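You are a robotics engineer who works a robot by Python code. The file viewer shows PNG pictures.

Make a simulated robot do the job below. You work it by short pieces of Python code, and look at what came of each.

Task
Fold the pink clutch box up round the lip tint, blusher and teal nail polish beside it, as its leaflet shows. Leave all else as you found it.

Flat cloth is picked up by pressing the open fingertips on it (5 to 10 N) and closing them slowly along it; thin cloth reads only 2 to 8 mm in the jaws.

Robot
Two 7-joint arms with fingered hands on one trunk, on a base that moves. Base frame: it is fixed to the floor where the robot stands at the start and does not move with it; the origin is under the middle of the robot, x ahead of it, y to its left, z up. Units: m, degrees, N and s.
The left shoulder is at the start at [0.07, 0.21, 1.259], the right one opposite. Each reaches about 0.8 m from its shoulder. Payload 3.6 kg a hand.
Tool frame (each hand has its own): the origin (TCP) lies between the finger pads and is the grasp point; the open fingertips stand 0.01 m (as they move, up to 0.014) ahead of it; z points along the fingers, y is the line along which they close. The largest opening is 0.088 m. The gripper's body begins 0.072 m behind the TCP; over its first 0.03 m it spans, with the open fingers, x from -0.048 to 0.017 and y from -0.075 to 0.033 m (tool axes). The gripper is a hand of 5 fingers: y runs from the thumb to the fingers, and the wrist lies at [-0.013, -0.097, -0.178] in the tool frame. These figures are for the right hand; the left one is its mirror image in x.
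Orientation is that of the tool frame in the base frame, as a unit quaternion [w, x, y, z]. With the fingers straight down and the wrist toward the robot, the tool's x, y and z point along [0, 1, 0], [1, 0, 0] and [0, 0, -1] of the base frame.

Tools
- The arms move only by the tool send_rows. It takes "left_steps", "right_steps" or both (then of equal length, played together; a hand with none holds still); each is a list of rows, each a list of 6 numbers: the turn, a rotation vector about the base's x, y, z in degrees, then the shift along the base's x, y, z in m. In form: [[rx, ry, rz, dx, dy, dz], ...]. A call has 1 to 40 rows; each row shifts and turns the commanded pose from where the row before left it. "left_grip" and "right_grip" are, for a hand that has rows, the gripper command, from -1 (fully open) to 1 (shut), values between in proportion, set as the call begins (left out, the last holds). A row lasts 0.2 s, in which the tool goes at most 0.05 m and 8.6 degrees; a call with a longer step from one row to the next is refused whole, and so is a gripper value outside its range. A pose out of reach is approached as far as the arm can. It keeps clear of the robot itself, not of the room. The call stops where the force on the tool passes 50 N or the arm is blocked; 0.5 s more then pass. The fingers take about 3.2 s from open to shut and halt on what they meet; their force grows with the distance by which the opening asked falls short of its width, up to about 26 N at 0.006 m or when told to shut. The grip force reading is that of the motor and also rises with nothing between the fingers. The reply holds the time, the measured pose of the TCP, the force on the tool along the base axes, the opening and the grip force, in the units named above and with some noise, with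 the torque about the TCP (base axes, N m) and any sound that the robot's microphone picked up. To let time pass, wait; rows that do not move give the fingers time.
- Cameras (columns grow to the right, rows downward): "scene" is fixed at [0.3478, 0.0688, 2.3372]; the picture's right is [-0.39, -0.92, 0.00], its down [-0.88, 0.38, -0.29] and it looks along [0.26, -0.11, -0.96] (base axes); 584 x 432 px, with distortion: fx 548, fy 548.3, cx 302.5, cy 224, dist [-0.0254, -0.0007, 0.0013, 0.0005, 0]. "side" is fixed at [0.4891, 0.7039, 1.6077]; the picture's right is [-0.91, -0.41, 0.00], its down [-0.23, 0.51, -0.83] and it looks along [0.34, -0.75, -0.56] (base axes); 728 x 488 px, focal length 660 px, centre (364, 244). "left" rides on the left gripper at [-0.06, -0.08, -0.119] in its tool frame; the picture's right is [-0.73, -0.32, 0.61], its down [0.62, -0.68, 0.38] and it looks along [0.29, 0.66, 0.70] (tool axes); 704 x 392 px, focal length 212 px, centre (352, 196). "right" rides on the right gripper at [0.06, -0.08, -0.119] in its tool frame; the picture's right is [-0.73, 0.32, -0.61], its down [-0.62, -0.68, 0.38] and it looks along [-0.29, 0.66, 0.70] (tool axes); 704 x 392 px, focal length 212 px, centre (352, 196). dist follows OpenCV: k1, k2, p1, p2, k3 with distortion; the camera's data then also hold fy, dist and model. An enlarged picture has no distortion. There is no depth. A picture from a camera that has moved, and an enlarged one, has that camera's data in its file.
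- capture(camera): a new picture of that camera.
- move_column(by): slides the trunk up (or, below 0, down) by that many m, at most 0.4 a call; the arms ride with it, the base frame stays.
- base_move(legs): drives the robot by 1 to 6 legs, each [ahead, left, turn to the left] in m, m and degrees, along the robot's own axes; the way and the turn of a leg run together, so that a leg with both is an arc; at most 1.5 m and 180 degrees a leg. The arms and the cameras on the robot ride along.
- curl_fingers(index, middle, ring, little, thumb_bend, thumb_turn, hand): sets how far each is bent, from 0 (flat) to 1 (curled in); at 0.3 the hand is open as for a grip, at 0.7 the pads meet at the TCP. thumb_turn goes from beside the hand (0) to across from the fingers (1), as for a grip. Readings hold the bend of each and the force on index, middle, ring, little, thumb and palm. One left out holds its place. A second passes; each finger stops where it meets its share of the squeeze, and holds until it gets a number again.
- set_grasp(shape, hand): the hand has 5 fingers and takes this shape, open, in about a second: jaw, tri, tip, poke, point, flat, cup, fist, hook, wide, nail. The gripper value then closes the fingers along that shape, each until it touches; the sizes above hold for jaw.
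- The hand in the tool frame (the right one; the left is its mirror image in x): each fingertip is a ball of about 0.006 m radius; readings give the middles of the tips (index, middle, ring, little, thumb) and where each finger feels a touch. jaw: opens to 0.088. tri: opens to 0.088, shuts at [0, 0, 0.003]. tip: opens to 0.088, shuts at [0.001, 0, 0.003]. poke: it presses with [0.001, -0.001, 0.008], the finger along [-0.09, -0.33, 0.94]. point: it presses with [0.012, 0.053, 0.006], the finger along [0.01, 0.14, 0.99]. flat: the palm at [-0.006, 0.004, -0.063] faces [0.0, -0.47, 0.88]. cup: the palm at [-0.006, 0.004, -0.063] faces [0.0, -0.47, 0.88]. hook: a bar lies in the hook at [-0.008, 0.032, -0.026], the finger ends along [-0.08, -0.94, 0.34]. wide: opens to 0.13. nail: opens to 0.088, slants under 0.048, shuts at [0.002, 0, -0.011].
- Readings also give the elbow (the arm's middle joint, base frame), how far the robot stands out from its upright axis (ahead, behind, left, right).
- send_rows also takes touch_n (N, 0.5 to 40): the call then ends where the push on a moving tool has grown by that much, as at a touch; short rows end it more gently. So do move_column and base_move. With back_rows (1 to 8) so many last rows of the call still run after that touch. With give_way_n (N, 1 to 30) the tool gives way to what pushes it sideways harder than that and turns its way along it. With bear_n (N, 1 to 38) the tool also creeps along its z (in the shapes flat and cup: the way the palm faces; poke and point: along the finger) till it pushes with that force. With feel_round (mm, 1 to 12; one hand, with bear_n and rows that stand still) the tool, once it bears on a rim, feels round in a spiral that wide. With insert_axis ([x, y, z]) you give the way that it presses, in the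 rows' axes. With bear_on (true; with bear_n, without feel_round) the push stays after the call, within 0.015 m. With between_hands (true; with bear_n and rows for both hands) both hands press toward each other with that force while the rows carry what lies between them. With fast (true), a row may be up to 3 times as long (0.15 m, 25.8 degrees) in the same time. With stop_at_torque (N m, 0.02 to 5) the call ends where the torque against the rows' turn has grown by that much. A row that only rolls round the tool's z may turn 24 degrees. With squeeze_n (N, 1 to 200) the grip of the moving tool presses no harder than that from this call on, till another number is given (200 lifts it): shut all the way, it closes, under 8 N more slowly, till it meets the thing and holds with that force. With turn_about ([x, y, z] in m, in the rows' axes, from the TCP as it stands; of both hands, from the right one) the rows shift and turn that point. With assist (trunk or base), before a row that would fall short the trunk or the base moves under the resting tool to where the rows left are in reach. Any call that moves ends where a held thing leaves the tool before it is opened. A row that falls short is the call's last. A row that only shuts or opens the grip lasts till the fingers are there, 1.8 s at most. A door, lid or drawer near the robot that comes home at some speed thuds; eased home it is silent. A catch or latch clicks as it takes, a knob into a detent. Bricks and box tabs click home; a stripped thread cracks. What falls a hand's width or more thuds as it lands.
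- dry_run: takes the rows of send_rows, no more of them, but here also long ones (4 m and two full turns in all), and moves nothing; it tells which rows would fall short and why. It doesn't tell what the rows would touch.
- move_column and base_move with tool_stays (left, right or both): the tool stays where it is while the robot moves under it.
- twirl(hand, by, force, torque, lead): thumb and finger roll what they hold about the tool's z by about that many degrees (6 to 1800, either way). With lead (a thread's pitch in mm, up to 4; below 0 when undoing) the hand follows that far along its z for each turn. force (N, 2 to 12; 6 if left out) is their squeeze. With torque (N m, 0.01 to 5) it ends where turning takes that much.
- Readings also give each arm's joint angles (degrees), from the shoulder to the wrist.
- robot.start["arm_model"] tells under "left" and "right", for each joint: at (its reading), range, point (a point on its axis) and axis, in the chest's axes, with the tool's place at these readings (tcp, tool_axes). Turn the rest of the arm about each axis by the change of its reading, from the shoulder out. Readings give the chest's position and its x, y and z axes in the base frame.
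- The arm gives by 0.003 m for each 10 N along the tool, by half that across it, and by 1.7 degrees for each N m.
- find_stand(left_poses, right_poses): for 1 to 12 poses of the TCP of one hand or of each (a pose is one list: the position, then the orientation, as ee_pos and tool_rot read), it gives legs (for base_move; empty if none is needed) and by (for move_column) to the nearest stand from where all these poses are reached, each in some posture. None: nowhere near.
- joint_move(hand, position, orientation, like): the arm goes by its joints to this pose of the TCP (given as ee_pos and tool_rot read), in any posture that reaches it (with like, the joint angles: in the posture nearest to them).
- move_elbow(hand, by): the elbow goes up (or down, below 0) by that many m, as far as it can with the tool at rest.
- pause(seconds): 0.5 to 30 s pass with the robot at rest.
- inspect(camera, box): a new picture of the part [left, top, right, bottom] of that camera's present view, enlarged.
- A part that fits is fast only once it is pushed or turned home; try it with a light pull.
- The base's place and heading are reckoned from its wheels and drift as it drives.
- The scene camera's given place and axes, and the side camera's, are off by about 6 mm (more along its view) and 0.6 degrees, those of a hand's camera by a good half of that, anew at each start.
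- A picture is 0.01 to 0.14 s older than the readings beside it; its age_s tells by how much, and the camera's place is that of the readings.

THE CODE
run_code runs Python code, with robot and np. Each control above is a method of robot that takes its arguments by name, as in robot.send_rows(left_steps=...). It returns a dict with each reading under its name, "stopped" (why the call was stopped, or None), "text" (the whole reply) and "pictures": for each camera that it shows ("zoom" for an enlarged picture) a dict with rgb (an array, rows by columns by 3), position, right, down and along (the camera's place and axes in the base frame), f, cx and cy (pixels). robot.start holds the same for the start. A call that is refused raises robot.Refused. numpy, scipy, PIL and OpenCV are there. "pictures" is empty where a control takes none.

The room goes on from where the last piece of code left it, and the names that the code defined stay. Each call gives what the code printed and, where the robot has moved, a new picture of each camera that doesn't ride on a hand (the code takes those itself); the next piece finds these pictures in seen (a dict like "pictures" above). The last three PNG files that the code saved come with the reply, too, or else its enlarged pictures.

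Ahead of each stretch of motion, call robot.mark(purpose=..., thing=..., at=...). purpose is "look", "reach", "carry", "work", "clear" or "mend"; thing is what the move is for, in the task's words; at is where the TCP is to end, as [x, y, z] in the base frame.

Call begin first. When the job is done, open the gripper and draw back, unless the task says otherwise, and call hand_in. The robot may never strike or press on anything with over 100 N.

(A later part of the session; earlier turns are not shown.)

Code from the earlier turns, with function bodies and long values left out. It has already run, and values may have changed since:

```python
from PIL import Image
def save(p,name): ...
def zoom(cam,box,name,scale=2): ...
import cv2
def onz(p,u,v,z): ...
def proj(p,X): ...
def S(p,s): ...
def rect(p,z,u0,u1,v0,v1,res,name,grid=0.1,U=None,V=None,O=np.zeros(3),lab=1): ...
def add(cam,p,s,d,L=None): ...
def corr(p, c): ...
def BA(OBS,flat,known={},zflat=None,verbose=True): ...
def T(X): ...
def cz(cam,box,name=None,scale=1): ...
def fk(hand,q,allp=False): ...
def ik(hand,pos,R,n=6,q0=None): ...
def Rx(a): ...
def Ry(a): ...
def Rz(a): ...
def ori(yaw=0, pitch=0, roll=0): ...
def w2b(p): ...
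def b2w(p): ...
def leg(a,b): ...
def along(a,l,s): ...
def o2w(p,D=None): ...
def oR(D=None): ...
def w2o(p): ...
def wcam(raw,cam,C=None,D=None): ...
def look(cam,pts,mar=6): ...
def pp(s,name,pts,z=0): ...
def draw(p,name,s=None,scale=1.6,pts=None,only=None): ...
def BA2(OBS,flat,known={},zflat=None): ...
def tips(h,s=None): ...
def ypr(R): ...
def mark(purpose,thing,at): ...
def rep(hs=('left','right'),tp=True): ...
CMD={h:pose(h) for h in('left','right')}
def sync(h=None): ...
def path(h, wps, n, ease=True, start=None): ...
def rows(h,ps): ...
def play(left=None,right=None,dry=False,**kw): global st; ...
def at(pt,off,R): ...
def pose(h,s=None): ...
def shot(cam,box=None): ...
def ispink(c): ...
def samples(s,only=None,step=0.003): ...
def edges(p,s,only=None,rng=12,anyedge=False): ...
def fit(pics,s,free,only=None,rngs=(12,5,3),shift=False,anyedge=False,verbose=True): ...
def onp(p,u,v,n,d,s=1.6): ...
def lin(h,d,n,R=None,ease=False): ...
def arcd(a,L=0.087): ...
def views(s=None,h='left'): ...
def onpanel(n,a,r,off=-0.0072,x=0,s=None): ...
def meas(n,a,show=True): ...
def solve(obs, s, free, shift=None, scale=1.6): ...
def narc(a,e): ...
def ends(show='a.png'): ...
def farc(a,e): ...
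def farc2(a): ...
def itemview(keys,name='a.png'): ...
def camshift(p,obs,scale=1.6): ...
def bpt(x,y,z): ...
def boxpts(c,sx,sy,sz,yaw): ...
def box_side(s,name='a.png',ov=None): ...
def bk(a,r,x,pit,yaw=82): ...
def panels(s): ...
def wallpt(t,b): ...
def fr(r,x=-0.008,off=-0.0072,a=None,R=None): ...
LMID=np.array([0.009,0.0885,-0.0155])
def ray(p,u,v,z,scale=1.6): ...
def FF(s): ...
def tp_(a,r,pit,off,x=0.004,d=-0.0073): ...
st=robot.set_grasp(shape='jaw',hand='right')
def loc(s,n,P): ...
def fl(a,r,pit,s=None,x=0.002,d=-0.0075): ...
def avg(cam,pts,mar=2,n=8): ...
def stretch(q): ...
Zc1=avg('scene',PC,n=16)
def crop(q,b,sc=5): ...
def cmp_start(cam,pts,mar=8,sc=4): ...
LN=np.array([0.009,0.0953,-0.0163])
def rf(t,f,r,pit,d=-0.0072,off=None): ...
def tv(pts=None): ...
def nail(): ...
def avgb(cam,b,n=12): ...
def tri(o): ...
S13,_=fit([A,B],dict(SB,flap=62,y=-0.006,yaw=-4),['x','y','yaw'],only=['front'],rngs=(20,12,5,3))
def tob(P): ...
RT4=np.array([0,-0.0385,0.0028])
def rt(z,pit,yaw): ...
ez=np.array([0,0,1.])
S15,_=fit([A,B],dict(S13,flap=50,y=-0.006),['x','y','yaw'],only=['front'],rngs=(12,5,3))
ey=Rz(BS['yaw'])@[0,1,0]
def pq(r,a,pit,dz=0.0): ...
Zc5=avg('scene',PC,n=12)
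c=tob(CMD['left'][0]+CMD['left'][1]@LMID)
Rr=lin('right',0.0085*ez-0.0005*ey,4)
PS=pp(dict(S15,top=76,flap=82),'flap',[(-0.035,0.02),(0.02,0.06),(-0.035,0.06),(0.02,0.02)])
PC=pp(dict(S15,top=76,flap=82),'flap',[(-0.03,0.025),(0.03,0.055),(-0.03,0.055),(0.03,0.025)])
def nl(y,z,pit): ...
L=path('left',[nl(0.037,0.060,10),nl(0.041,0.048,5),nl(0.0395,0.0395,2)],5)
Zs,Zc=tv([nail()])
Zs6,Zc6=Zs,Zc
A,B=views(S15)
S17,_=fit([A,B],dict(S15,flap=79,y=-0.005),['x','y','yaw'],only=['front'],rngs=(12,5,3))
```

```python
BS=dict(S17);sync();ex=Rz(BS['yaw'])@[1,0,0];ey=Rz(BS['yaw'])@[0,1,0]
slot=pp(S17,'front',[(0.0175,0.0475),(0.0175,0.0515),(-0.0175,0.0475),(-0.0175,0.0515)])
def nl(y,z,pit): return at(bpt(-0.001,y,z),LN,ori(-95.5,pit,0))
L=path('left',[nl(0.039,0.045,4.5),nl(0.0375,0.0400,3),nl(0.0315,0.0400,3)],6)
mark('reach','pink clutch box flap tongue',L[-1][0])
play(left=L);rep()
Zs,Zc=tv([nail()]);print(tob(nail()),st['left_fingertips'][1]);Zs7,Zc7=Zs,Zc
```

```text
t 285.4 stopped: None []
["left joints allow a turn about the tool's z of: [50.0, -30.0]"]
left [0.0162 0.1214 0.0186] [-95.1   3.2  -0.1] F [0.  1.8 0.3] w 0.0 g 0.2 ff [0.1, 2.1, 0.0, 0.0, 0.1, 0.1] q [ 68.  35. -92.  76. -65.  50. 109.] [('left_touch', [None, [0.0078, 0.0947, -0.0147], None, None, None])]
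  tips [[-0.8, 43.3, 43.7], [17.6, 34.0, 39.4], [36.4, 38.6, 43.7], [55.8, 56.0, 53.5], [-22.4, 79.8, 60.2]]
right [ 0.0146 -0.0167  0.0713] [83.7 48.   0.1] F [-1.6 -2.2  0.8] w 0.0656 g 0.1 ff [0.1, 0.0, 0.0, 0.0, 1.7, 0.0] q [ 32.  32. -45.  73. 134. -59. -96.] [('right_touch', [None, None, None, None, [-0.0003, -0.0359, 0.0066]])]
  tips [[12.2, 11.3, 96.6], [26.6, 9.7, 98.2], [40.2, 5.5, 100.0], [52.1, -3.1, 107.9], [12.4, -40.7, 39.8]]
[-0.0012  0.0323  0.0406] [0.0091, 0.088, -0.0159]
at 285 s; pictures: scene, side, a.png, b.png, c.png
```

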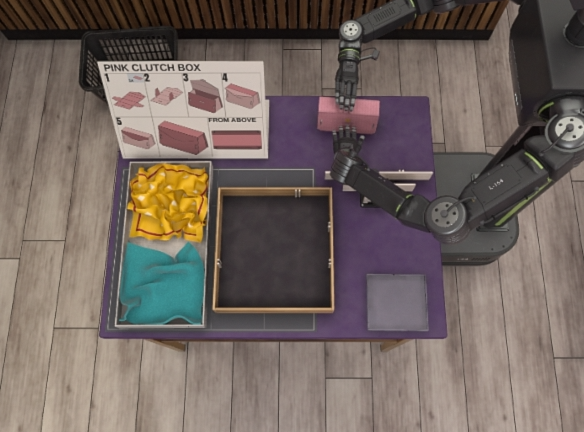

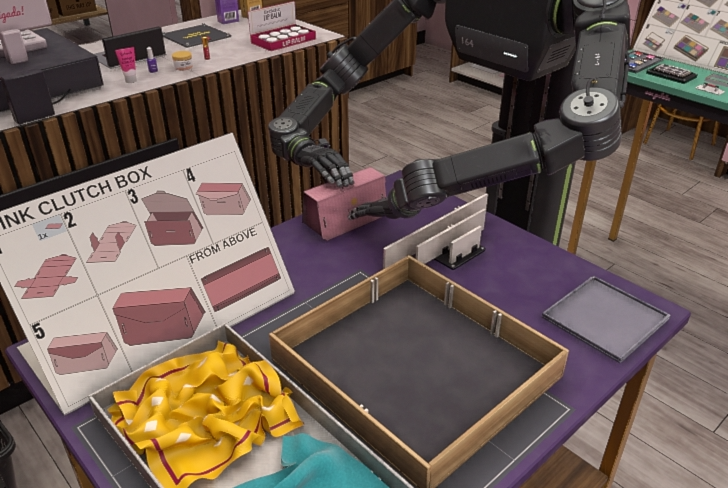

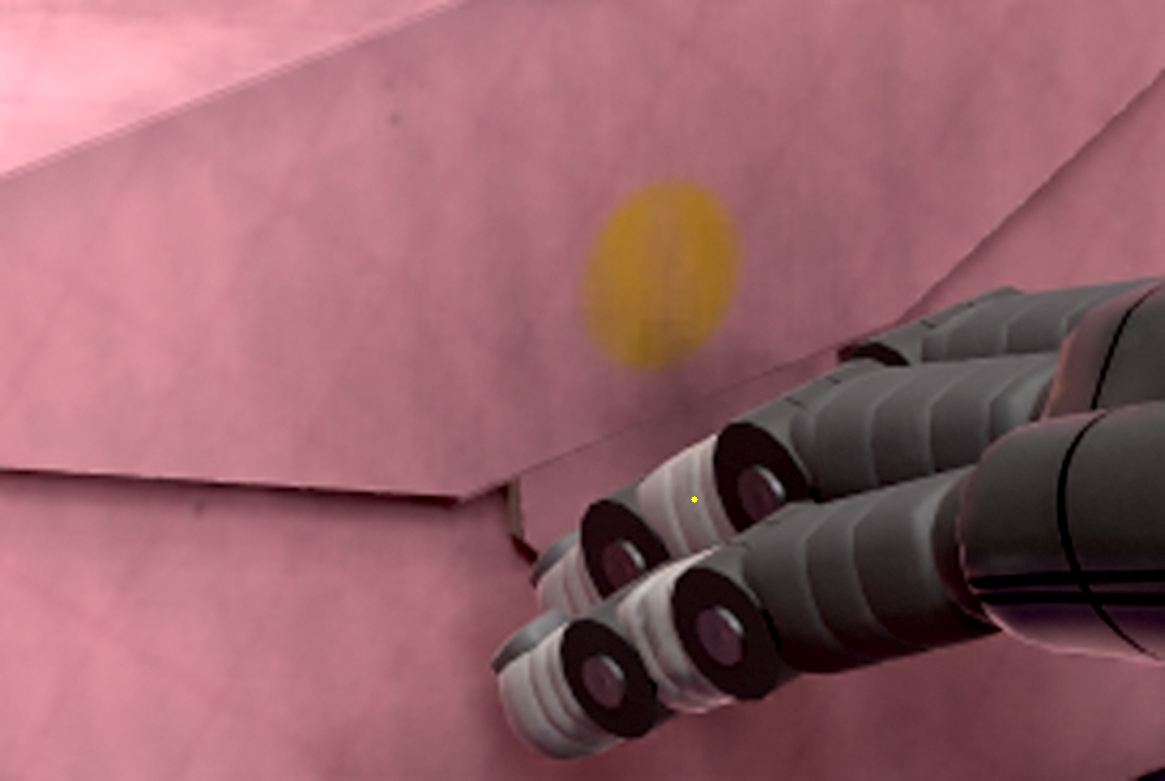

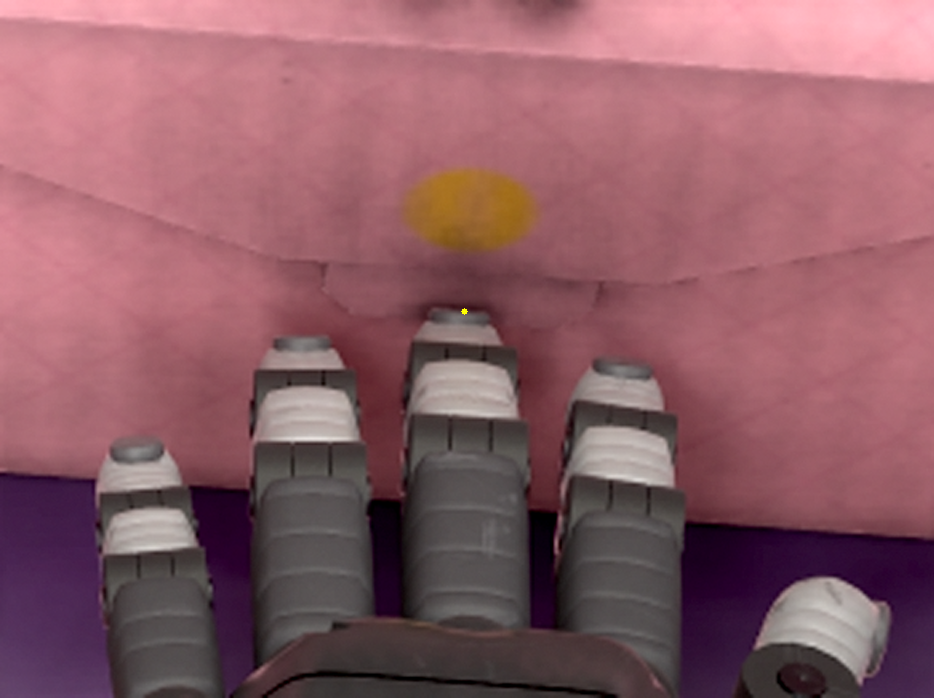

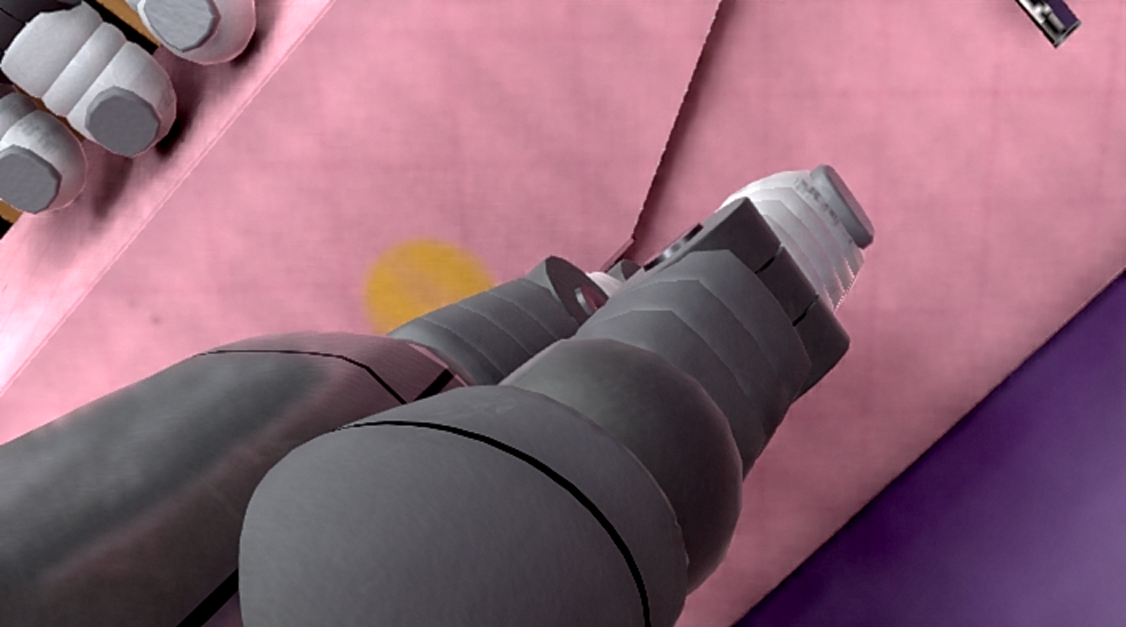

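```python
R0p=CMD['right'];th=tob(R0p[0]+R0p[1]@RT4)
Rr=lin('right',-0.0075*ez,3);Rr+=[Rr[-1]]*3
L=[CMD['left']]*3+path('left',[nl(0.0375,0.0408,3)],3)
mark('work','pink clutch box flap tongue',L[-1][0])
play(left=L,right=Rr);rep()
if not st['stopped'] and st['left_finger forces'][1]>0.5:
    Rr=path('right',[R0p,rt(th[2],57,83.7)],6)
    L=[CMD['left']]*2+path('left',[nl(0.0365,0.0485,3)],4)
    play(left=L,right=Rr);rep()
Zs,Zc=tv([nail()]);print(tob(nail()),st['left_fingertips'][1])
A,B=views(S15);draw(A,'c.png')
```

```text
t 287.3 stopped: None []
["left joints allow a turn about the tool's z of: [50.0, -30.0]", "right joints allow a turn about the tool's z of: [90.0, -50.0]"]
left [0.0175 0.1268 0.0199] [-95.2   3.    0. ] F [ 0.6  1.4 -0.1] w 0.0 g 0.1 ff [0.0, 1.2, 0.0, 0.0, 0.0, 0.0] q [ 68.  35. -92.  76. -65.  51. 108.] [('left_touch', [None, [0.0094, 0.0962, -0.0161], None, None, None])]
  tips [[0.2, 48.6, 44.7], [19.2, 38.0, 40.7], [37.4, 43.8, 44.8], [56.9, 61.1, 54.6], [-21.3, 85.2, 61.3]]
right [ 0.0166 -0.0177  0.0662] [83.8 48.5 -0.1] F [-0.4 -1.9  6.5] w 0.063 g 0.0 ff [2.4, 3.7, 0.2, 0.0, 2.4, 0.0] q [ 32.  31. -44.  72. 134. -60. -98.] [('right_touch', [[0.005, 0.0359, 0.0052], [-0.0087, 0.0369, 0.0057], None, None, [-0.0002, -0.0361, 0.0072]])]
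  tips [[14.6, 10.4, 93.9], [28.5, 9.5, 93.9], [42.1, 4.2, 95.2], [53.9, -4.4, 103.1], [13.9, -42.3, 35.8]]
t 289.1 stopped: None []
["left joints allow a turn about the tool's z of: [50.0, -30.0]", "right joints allow a turn about the tool's z of: [100.0, -20.0]"]
left [0.0173 0.1266 0.0277] [-95.2   3.    0. ] F [0.6 1.2 0.4] w 0.0 g 0.2 ff [0.1, 1.6, 0.0, 0.0, 0.0, 0.0] q [ 68.  36. -92.  78. -65.  51. 110.] [('left_touch', [None, [0.0095, 0.0973, -0.0169], None, None, None])]
  tips [[-0.0, 48.4, 52.5], [18.3, 37.4, 50.2], [37.2, 43.6, 52.6], [56.6, 60.9, 62.4], [-21.5, 85.0, 69.1]]
right [ 0.0148 -0.0224  0.0747] [83.8 56.8  0.1] F [-1.  -2.3 -0.2] w 0.0627 g 0.0 ff [0.0, 0.1, 0.0, 0.0, 1.6, 0.1] q [  30.   28.  -39.   67.  139.  -66. -103.] [('right_touch', [None, None, None, None, [-0.0008, -0.0354, 0.0084]])]
  tips [[11.7, 1.3, 104.9], [26.2, 0.2, 103.5], [39.8, -4.9, 106.8], [51.6, -14.6, 113.6], [12.8, -40.3, 41.2]]
[-0.0008  0.0357  0.0514] [0.0092, 0.0898, -0.0178]
at 289 s; pictures: scene, side, a.png, b.png, c.png
```

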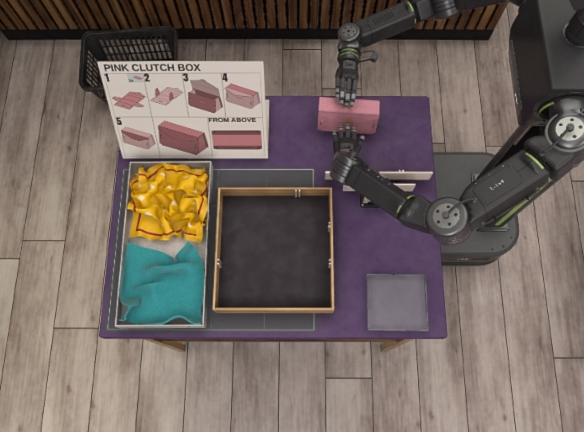

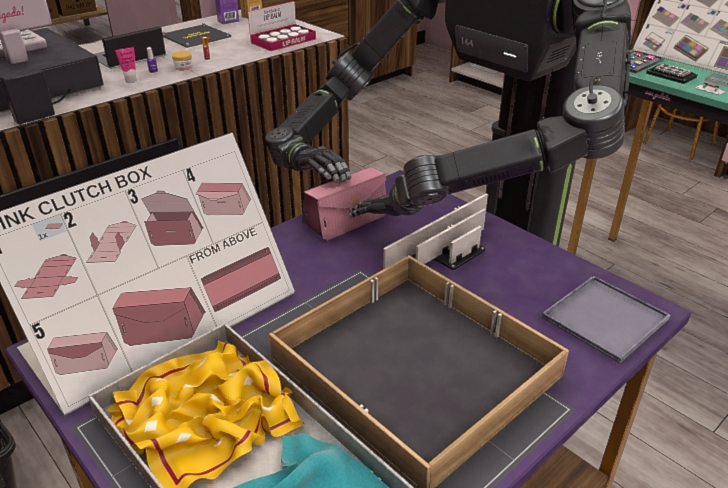

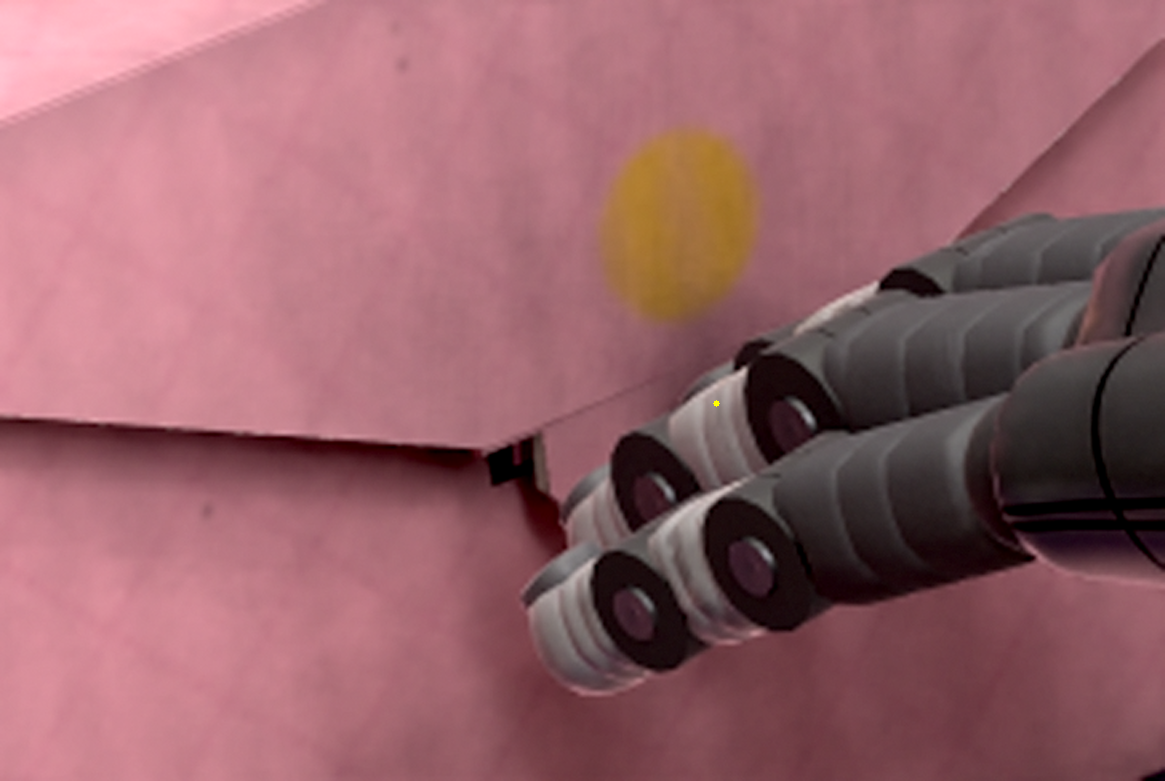

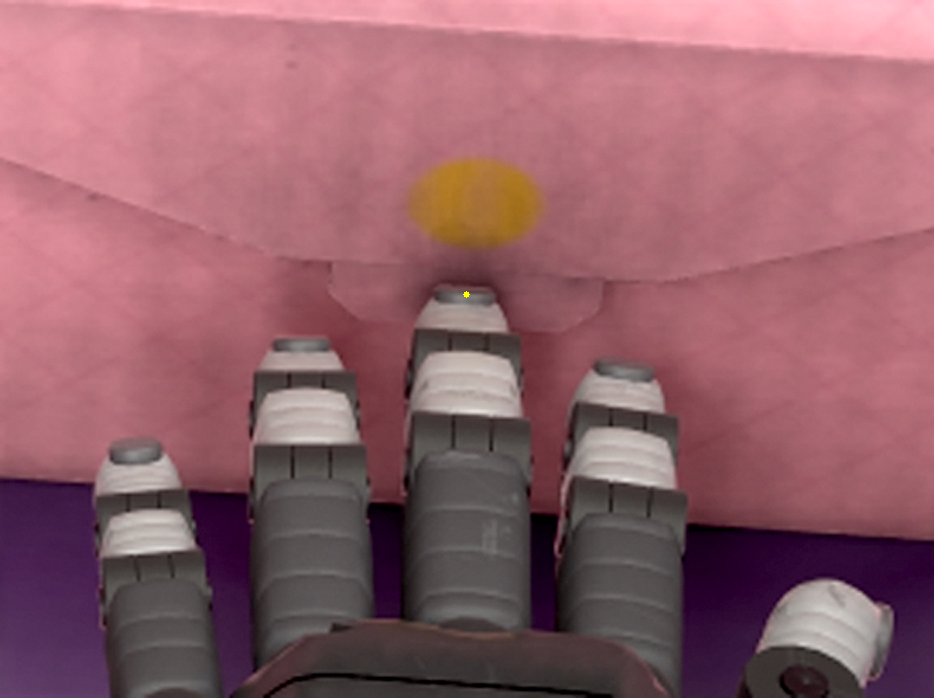

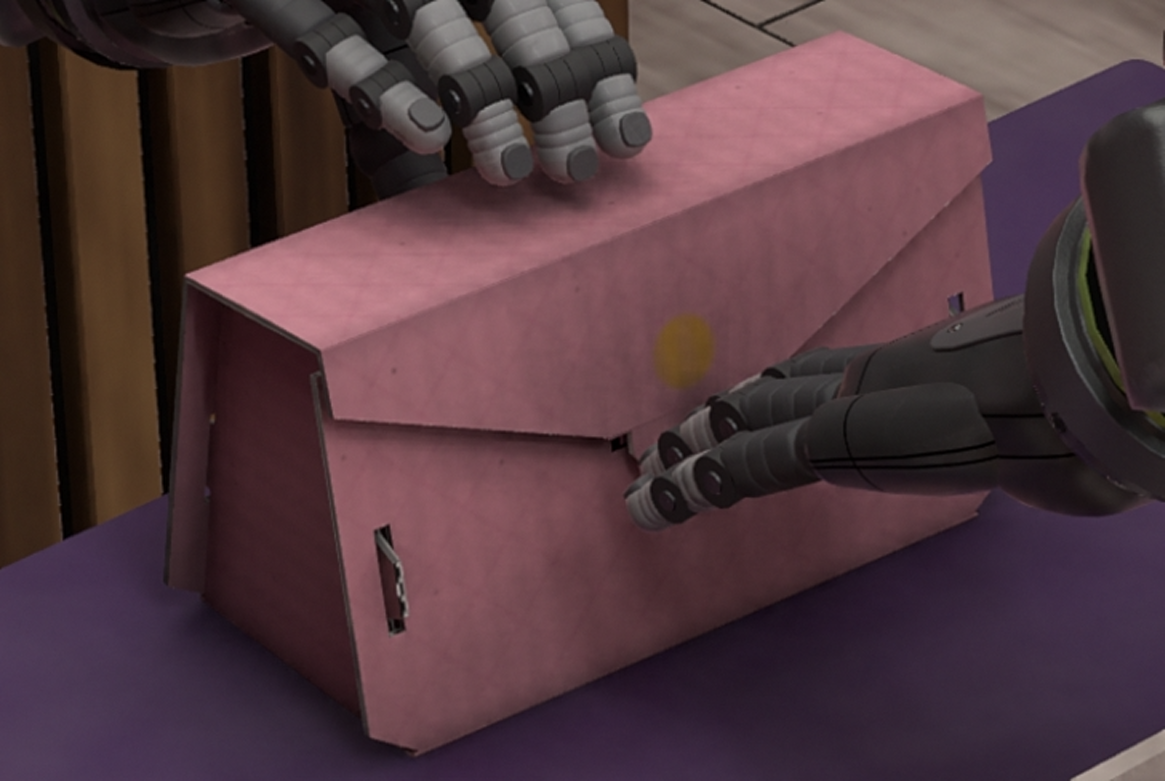

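```python
Zs8=avg('side',PS,n=12);Zc8=avg('scene',PC,n=12)
def dotc(q):
    im=np.asarray(q['rgb'],float);m=(im[...,1]-im[...,2])/(im[...,0]+1);m=np.clip(m-np.median(m),0,None);mk=m>0.5*np.percentile(m,99.9)
    n,lab,stt,cen=cv2.connectedComponentsWithStats(mk.astype(np.uint8));i=1+np.argmax(stt[1:,4]);return cen[i],stt[i,2:4]
tiles=[]
for nm,q in[('free',Zc6),('tip2N',Zc7),('now',Zc8),('axial',Zc5),('tip4.7',Zc1)]:
    c,wh=dotc(q);print(nm,c.round(1),wh,round(q['f']))
    im=np.asarray(q['rgb'],np.float32)
    ang={'tip4.7':2.0}.get(nm,4.2)
    M=cv2.getRotationMatrix2D(tuple(c),ang,5);M[:,2]+=np.array([-170,40])-c
    t=cv2.warpAffine(im,M,(300,600),flags=cv2.INTER_CUBIC)[...,0];lo,hi=np.percentile(t[100:450],[3,97]);t=np.clip((t-lo)/(hi-lo),0,1)*255
    t=cv2.cvtColor(t.astype(np.uint8),cv2.COLOR_GRAY2RGB);cv2.putText(t,nm,(5,590),0,0.8,(255,255,0),2);tiles.append(t)
Image.fromarray(np.hstack(tiles)).save('a.png')
```

```text
free [293.3 135.9] [81 50] 8330
tip2N [293.9 130.9] [81 50] 8330
now [297.2 126.7] [82 54] 8330
axial [301.6 133. ] [81 64] 8330
tip4.7 [300.7  91.3] [81 49] 8330
at 289 s; pictures: a.png
```

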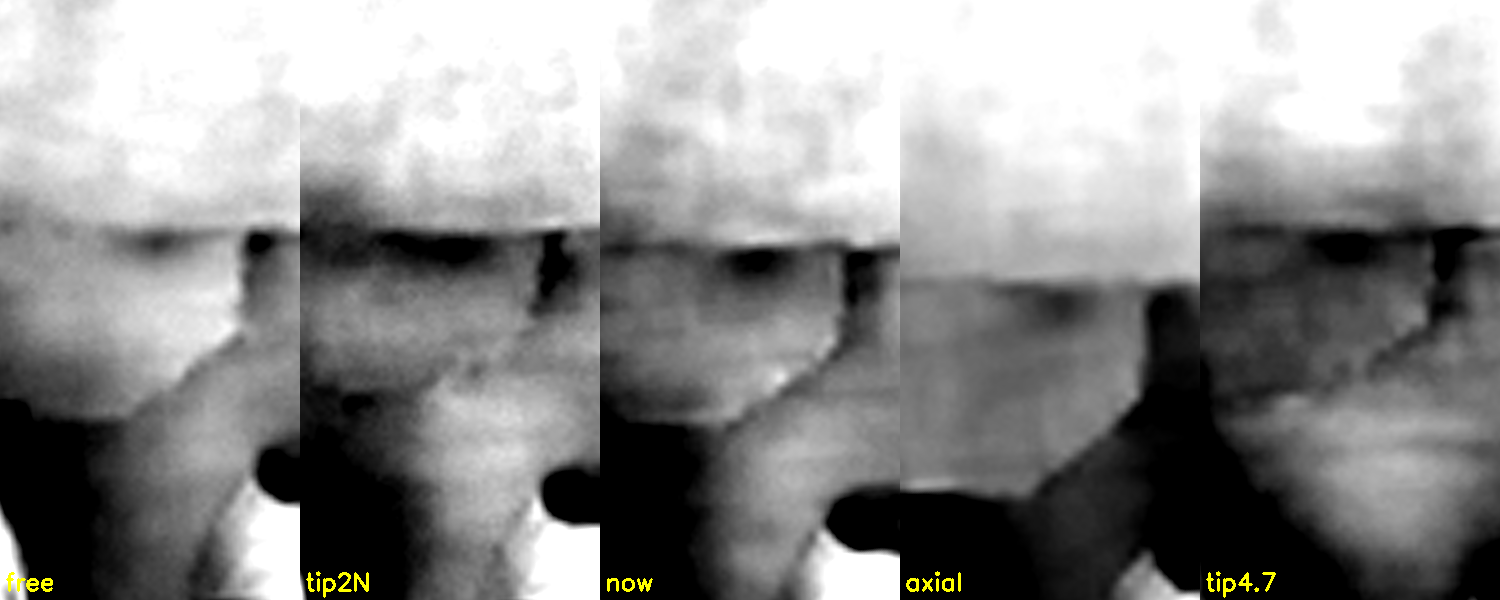

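```python
rz=tob(tri([(Zs,543,430),(Zc,332,262)]));print(rz)
dz=0.0597-rz[2]
L=path('left',[nl(0.036,0.0485+dz,3),nl(0.0275,0.0485+dz,3)],5)
mark('work','pink clutch box flap tongue',L[-1][0])
play(left=L);rep()
Zs,Zc=tv([nail()]);print(tob(nail()),st['left_fingertips'][1])
Image.fromarray(crop(Zs,(368,304,768,560),5)).save('c.png')
```

```text
[0.0153 0.0342 0.0541]
t 290.8 stopped: None []
["left joints allow a turn about the tool's z of: [50.0, -30.0]"]
left [0.0173 0.1193 0.035 ] [-95.2   3.    0. ] F [ 0.4  1.7 -1. ] w 0.0 g 0.0 ff [0.0, 2.9, 0.0, 0.1, 0.0, 0.1] q [ 69.  35. -92.  78. -65.  51. 111.] [('left_touch', [None, [0.0098, 0.095, -0.0142], None, None, None])]
  tips [[-0.0, 41.1, 59.8], [18.7, 32.4, 55.2], [37.2, 36.3, 59.9], [56.6, 53.6, 69.7], [-21.5, 77.6, 76.4]]
right [ 0.0153 -0.0223  0.074 ] [83.8 56.8  0.1] F [-0.1 -3.   1.6] w 0.0626 g 0.1 ff [0.1, 0.0, 0.1, 0.0, 3.2, 0.0] q [  30.   28.  -39.   67.  139.  -66. -103.] [('right_touch', [None, None, None, None, [0.0002, -0.0368, 0.007]])]
  tips [[12.2, 1.4, 104.2], [26.7, 0.2, 102.8], [40.3, -4.8, 106.1], [52.1, -14.5, 112.9], [13.3, -41.7, 39.9]]
[0.0001 0.0308 0.0563] [0.0094, 0.0873, -0.0156]
at 291 s; pictures: scene, side, a.png, b.png, c.png
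```

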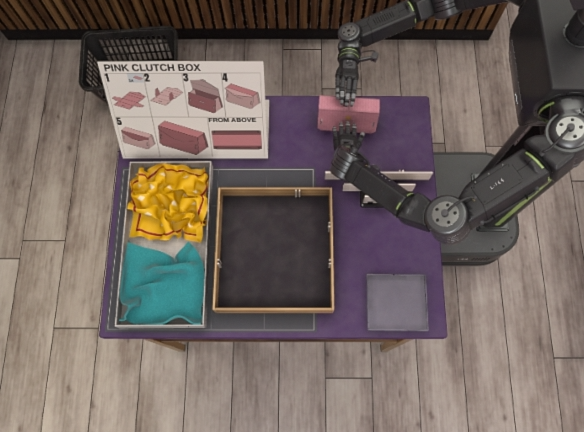

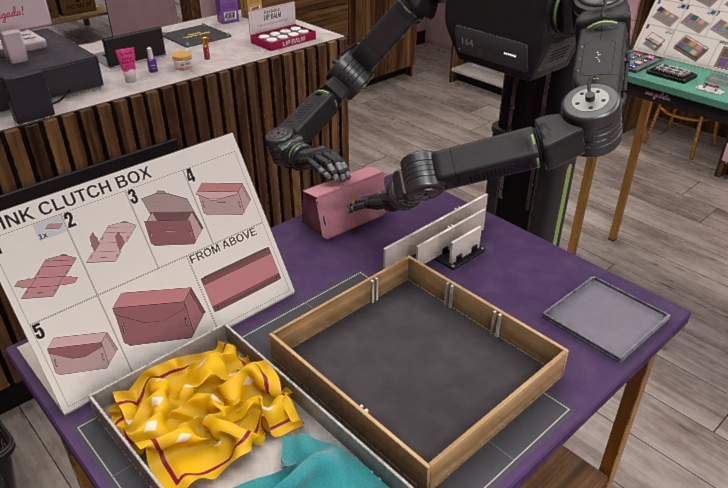

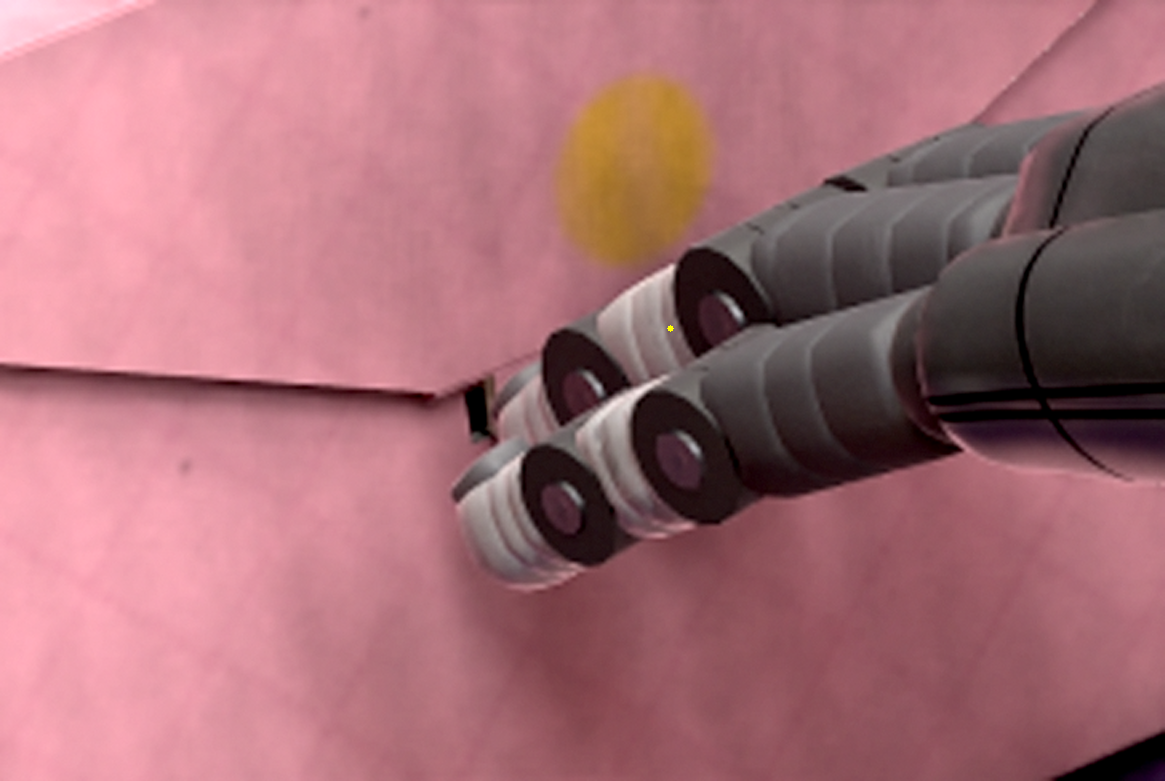

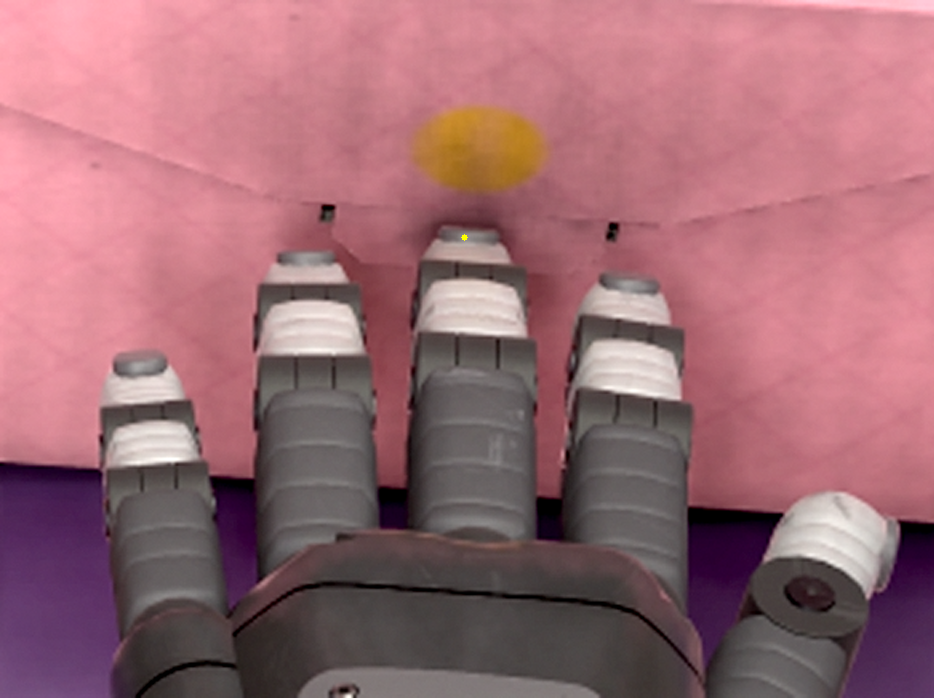

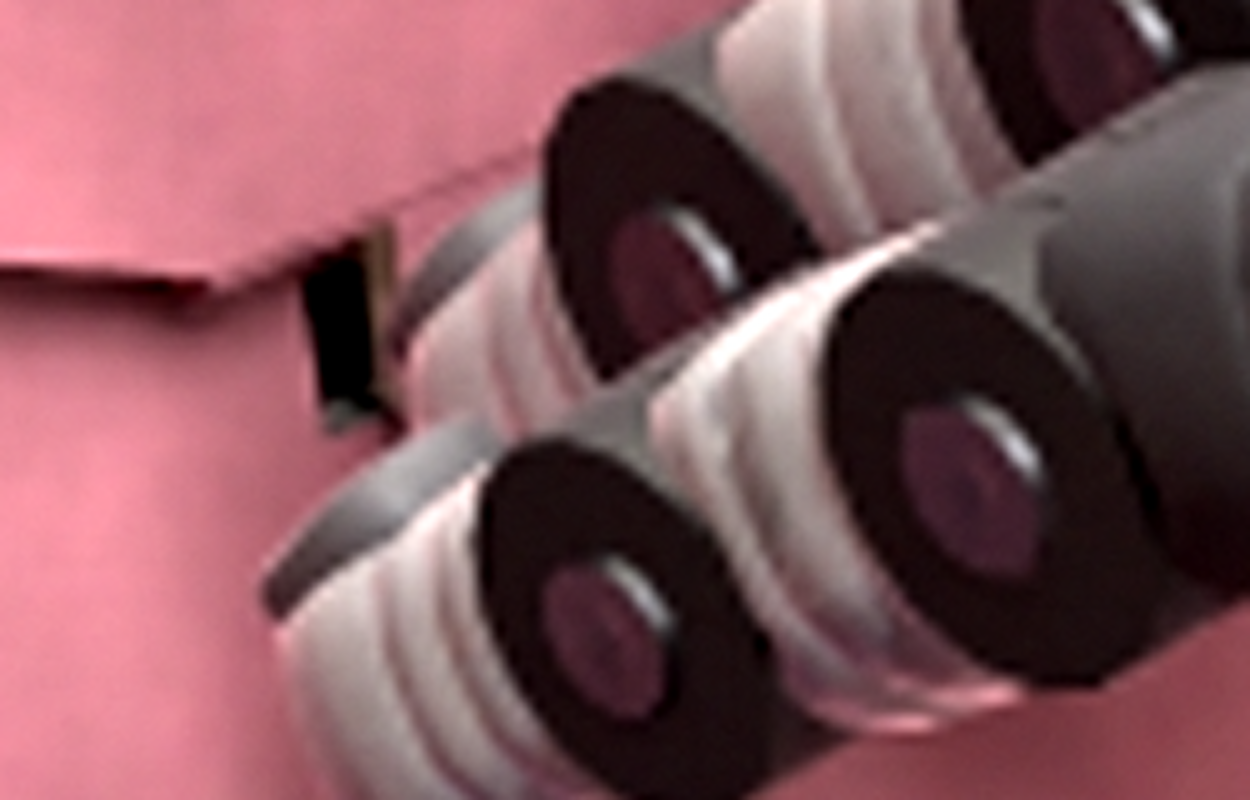

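```python
L=path('left',[nl(0.0325,0.050,3),nl(0.0335,0.0445,3),nl(0.0305,0.0435,3)],5)
mark('mend','pink clutch box flap tongue',L[-1][0])
play(left=L);rep()
Zs,Zc=tv([nail()]);print(tob(nail()),st['left_fingertips'][1])
A,B=views(S15);S18,_=fit([A,B],dict(S17),['x','y','yaw'],only=['front'],rngs=(12,5,3));draw(A,'c.png',S18)
```

```text
t 292.5 stopped: None [('heard', 'click')]
["left joints allow a turn about the tool's z of: [50.0, -30.0]", 'heard: click']
left [0.0175 0.1215 0.0246] [-95.3   3.2   0. ] F [0.1 3.  1.4] w 0.0 g 0.0 ff [0.0, 2.7, 0.0, 0.1, 0.0, 0.0] q [ 68.  35. -92.  76. -65.  51. 109.] [('left_touch', [None, [0.0081, 0.0973, -0.0175], None, None, None])]
  tips [[0.0, 43.5, 49.8], [17.9, 32.6, 46.5], [37.2, 38.6, 49.9], [56.7, 55.9, 59.6], [-21.4, 80.1, 66.2]]
right [ 0.0153 -0.0221  0.0736] [83.8 56.8  0.1] F [-0.2 -1.4 -0.8] w 0.0622 g 0.1 ff [0.1, 0.0, 0.0, 0.1, 1.8, 0.1] q [  30.   28.  -39.   67.  139.  -66. -103.] [('right_touch', [None, None, None, None, [-0.0003, -0.0372, 0.0067]])]
  tips [[12.3, 1.6, 103.8], [26.7, 0.5, 102.4], [40.4, -4.6, 105.7], [52.1, -14.3, 112.5], [13.3, -41.5, 39.5]]
[-0.0008  0.0309  0.0477] [0.0087, 0.0896, -0.0168]
n [42, 84] med 0.36 {'x': 0.0151, 'y': -0.0072, 'yaw': -5.6255} shift []
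at 293 s; pictures: scene, side, a.png, b.png, c.png
```

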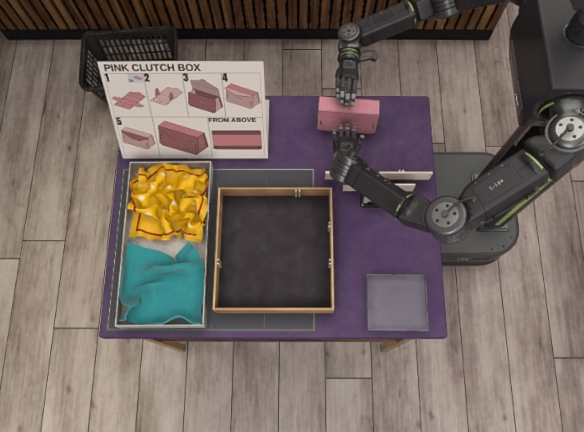

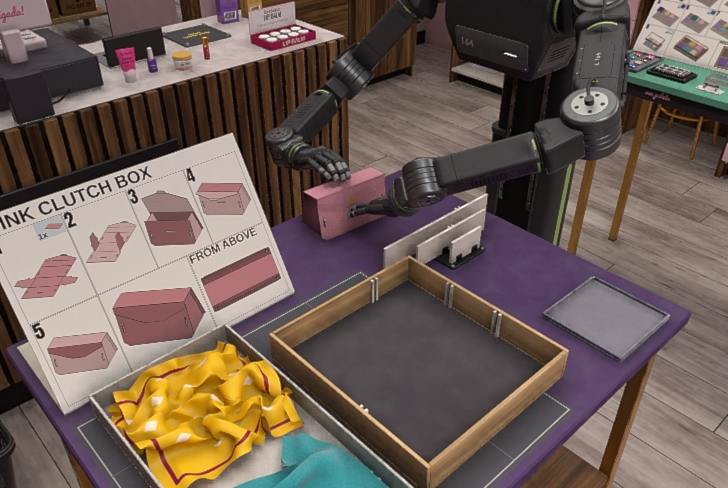

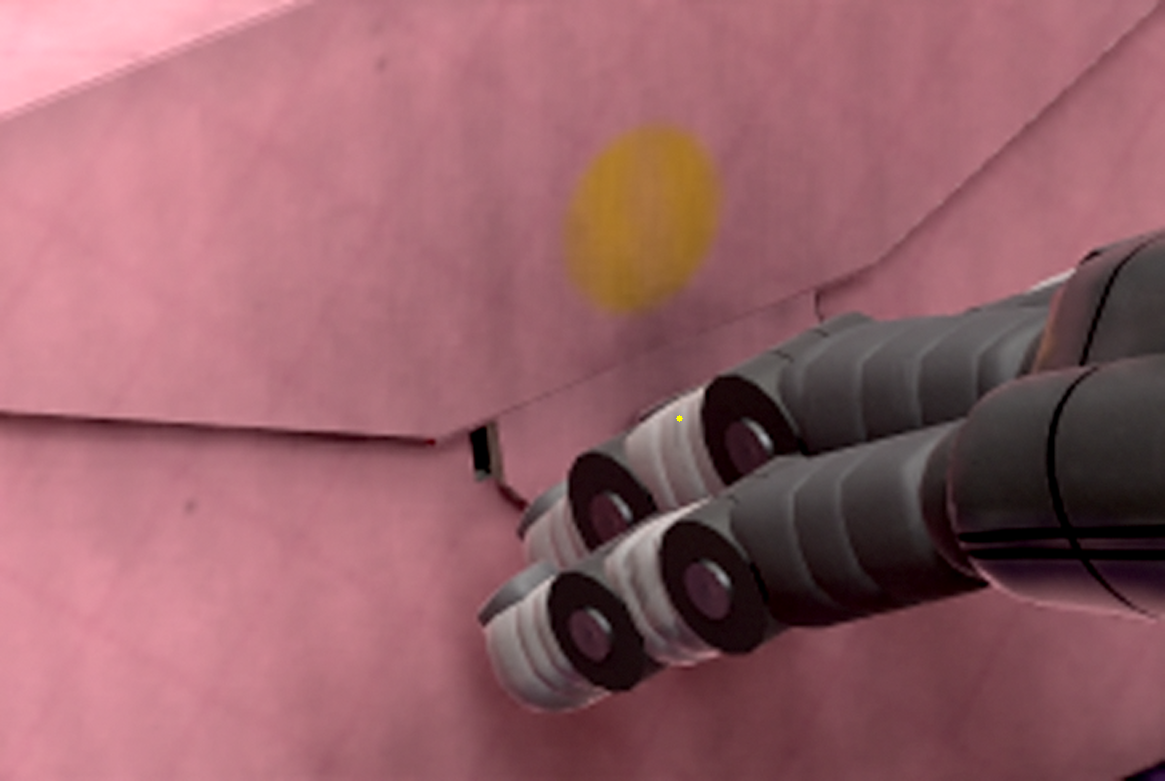

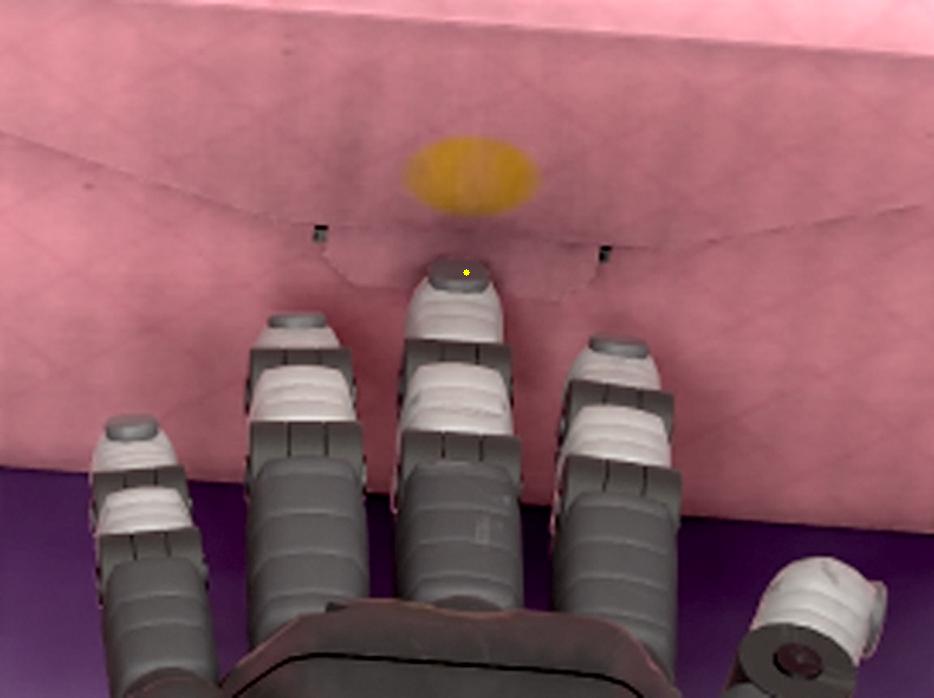

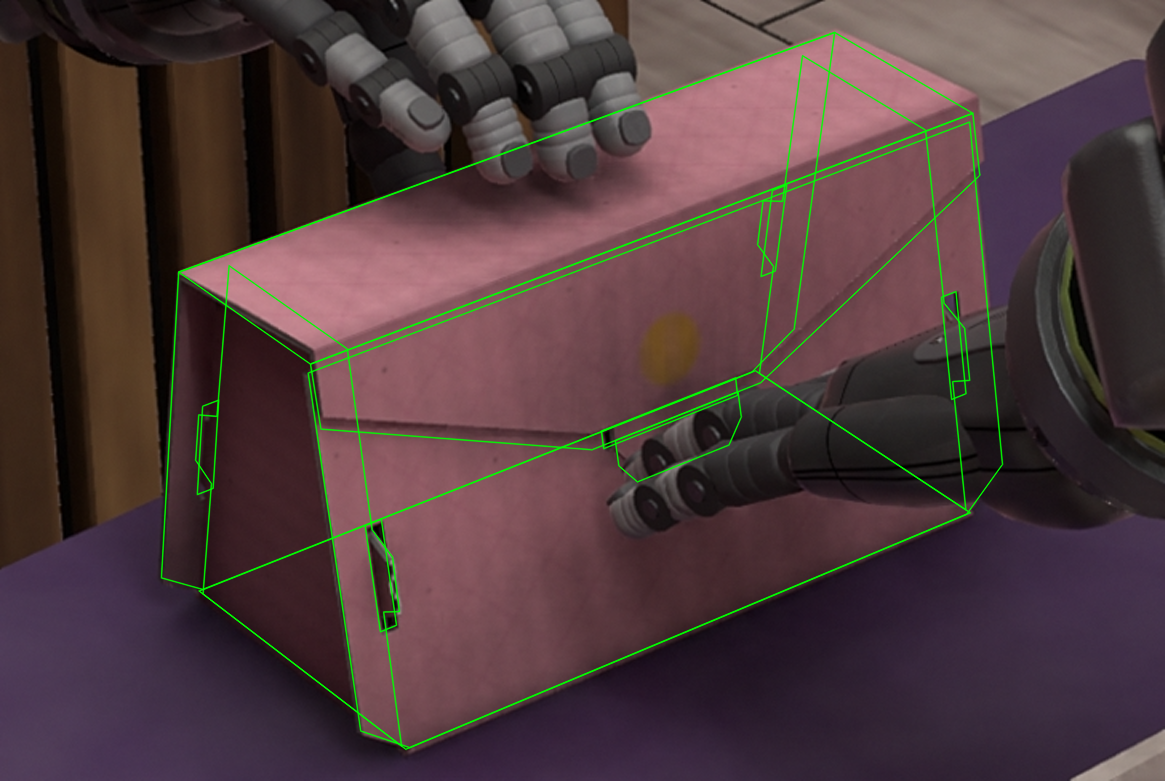

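```python
BS=S18
print(S18)
rep(['left','right'])
Zs,Zc=tv([])
```

```text
{'x': np.float64(0.015057623198146698), 'y': np.float64(-0.007186337385627871), 'yaw': np.float64(-5.625457355912128), 'far': 90.5, 'near': 90.4, 'front': 100, 'back': 99.5, 'top': 80, 'flap': 79, 'tongue': 0, 'tilt': 0}
t 292.5 stopped: None [('heard', 'click')]
["left joints allow a turn about the tool's z of: [50.0, -30.0]", 'heard: click']
left [0.0175 0.1215 0.0246] [-95.3   3.2   0. ] F [0.1 3.  1.4] w 0.0 g 0.0 ff [0.0, 2.7, 0.0, 0.1, 0.0, 0.0] q [ 68.  35. -92.  76. -65.  51. 109.] [('left_touch', [None, [0.0081, 0.0973, -0.0175], None, None, None])]
  tips [[0.0, 43.5, 49.8], [17.9, 32.6, 46.5], [37.2, 38.6, 49.9], [56.7, 55.9, 59.6], [-21.4, 80.1, 66.2]]
right [ 0.0153 -0.0221  0.0736] [83.8 56.8  0.1] F [-0.2 -1.4 -0.8] w 0.0622 g 0.1 ff [0.1, 0.0, 0.0, 0.1, 1.8, 0.1] q [  30.   28.  -39.   67.  139.  -66. -103.] [('right_touch', [None, None, None, None, [-0.0003, -0.0372, 0.0067]])]
  tips [[12.3, 1.6, 103.8], [26.7, 0.5, 102.4], [40.4, -4.6, 105.7], [52.1, -14.3, 112.5], [13.3, -41.5, 39.5]]
at 293 s; pictures: a.png, b.png, c.png
```

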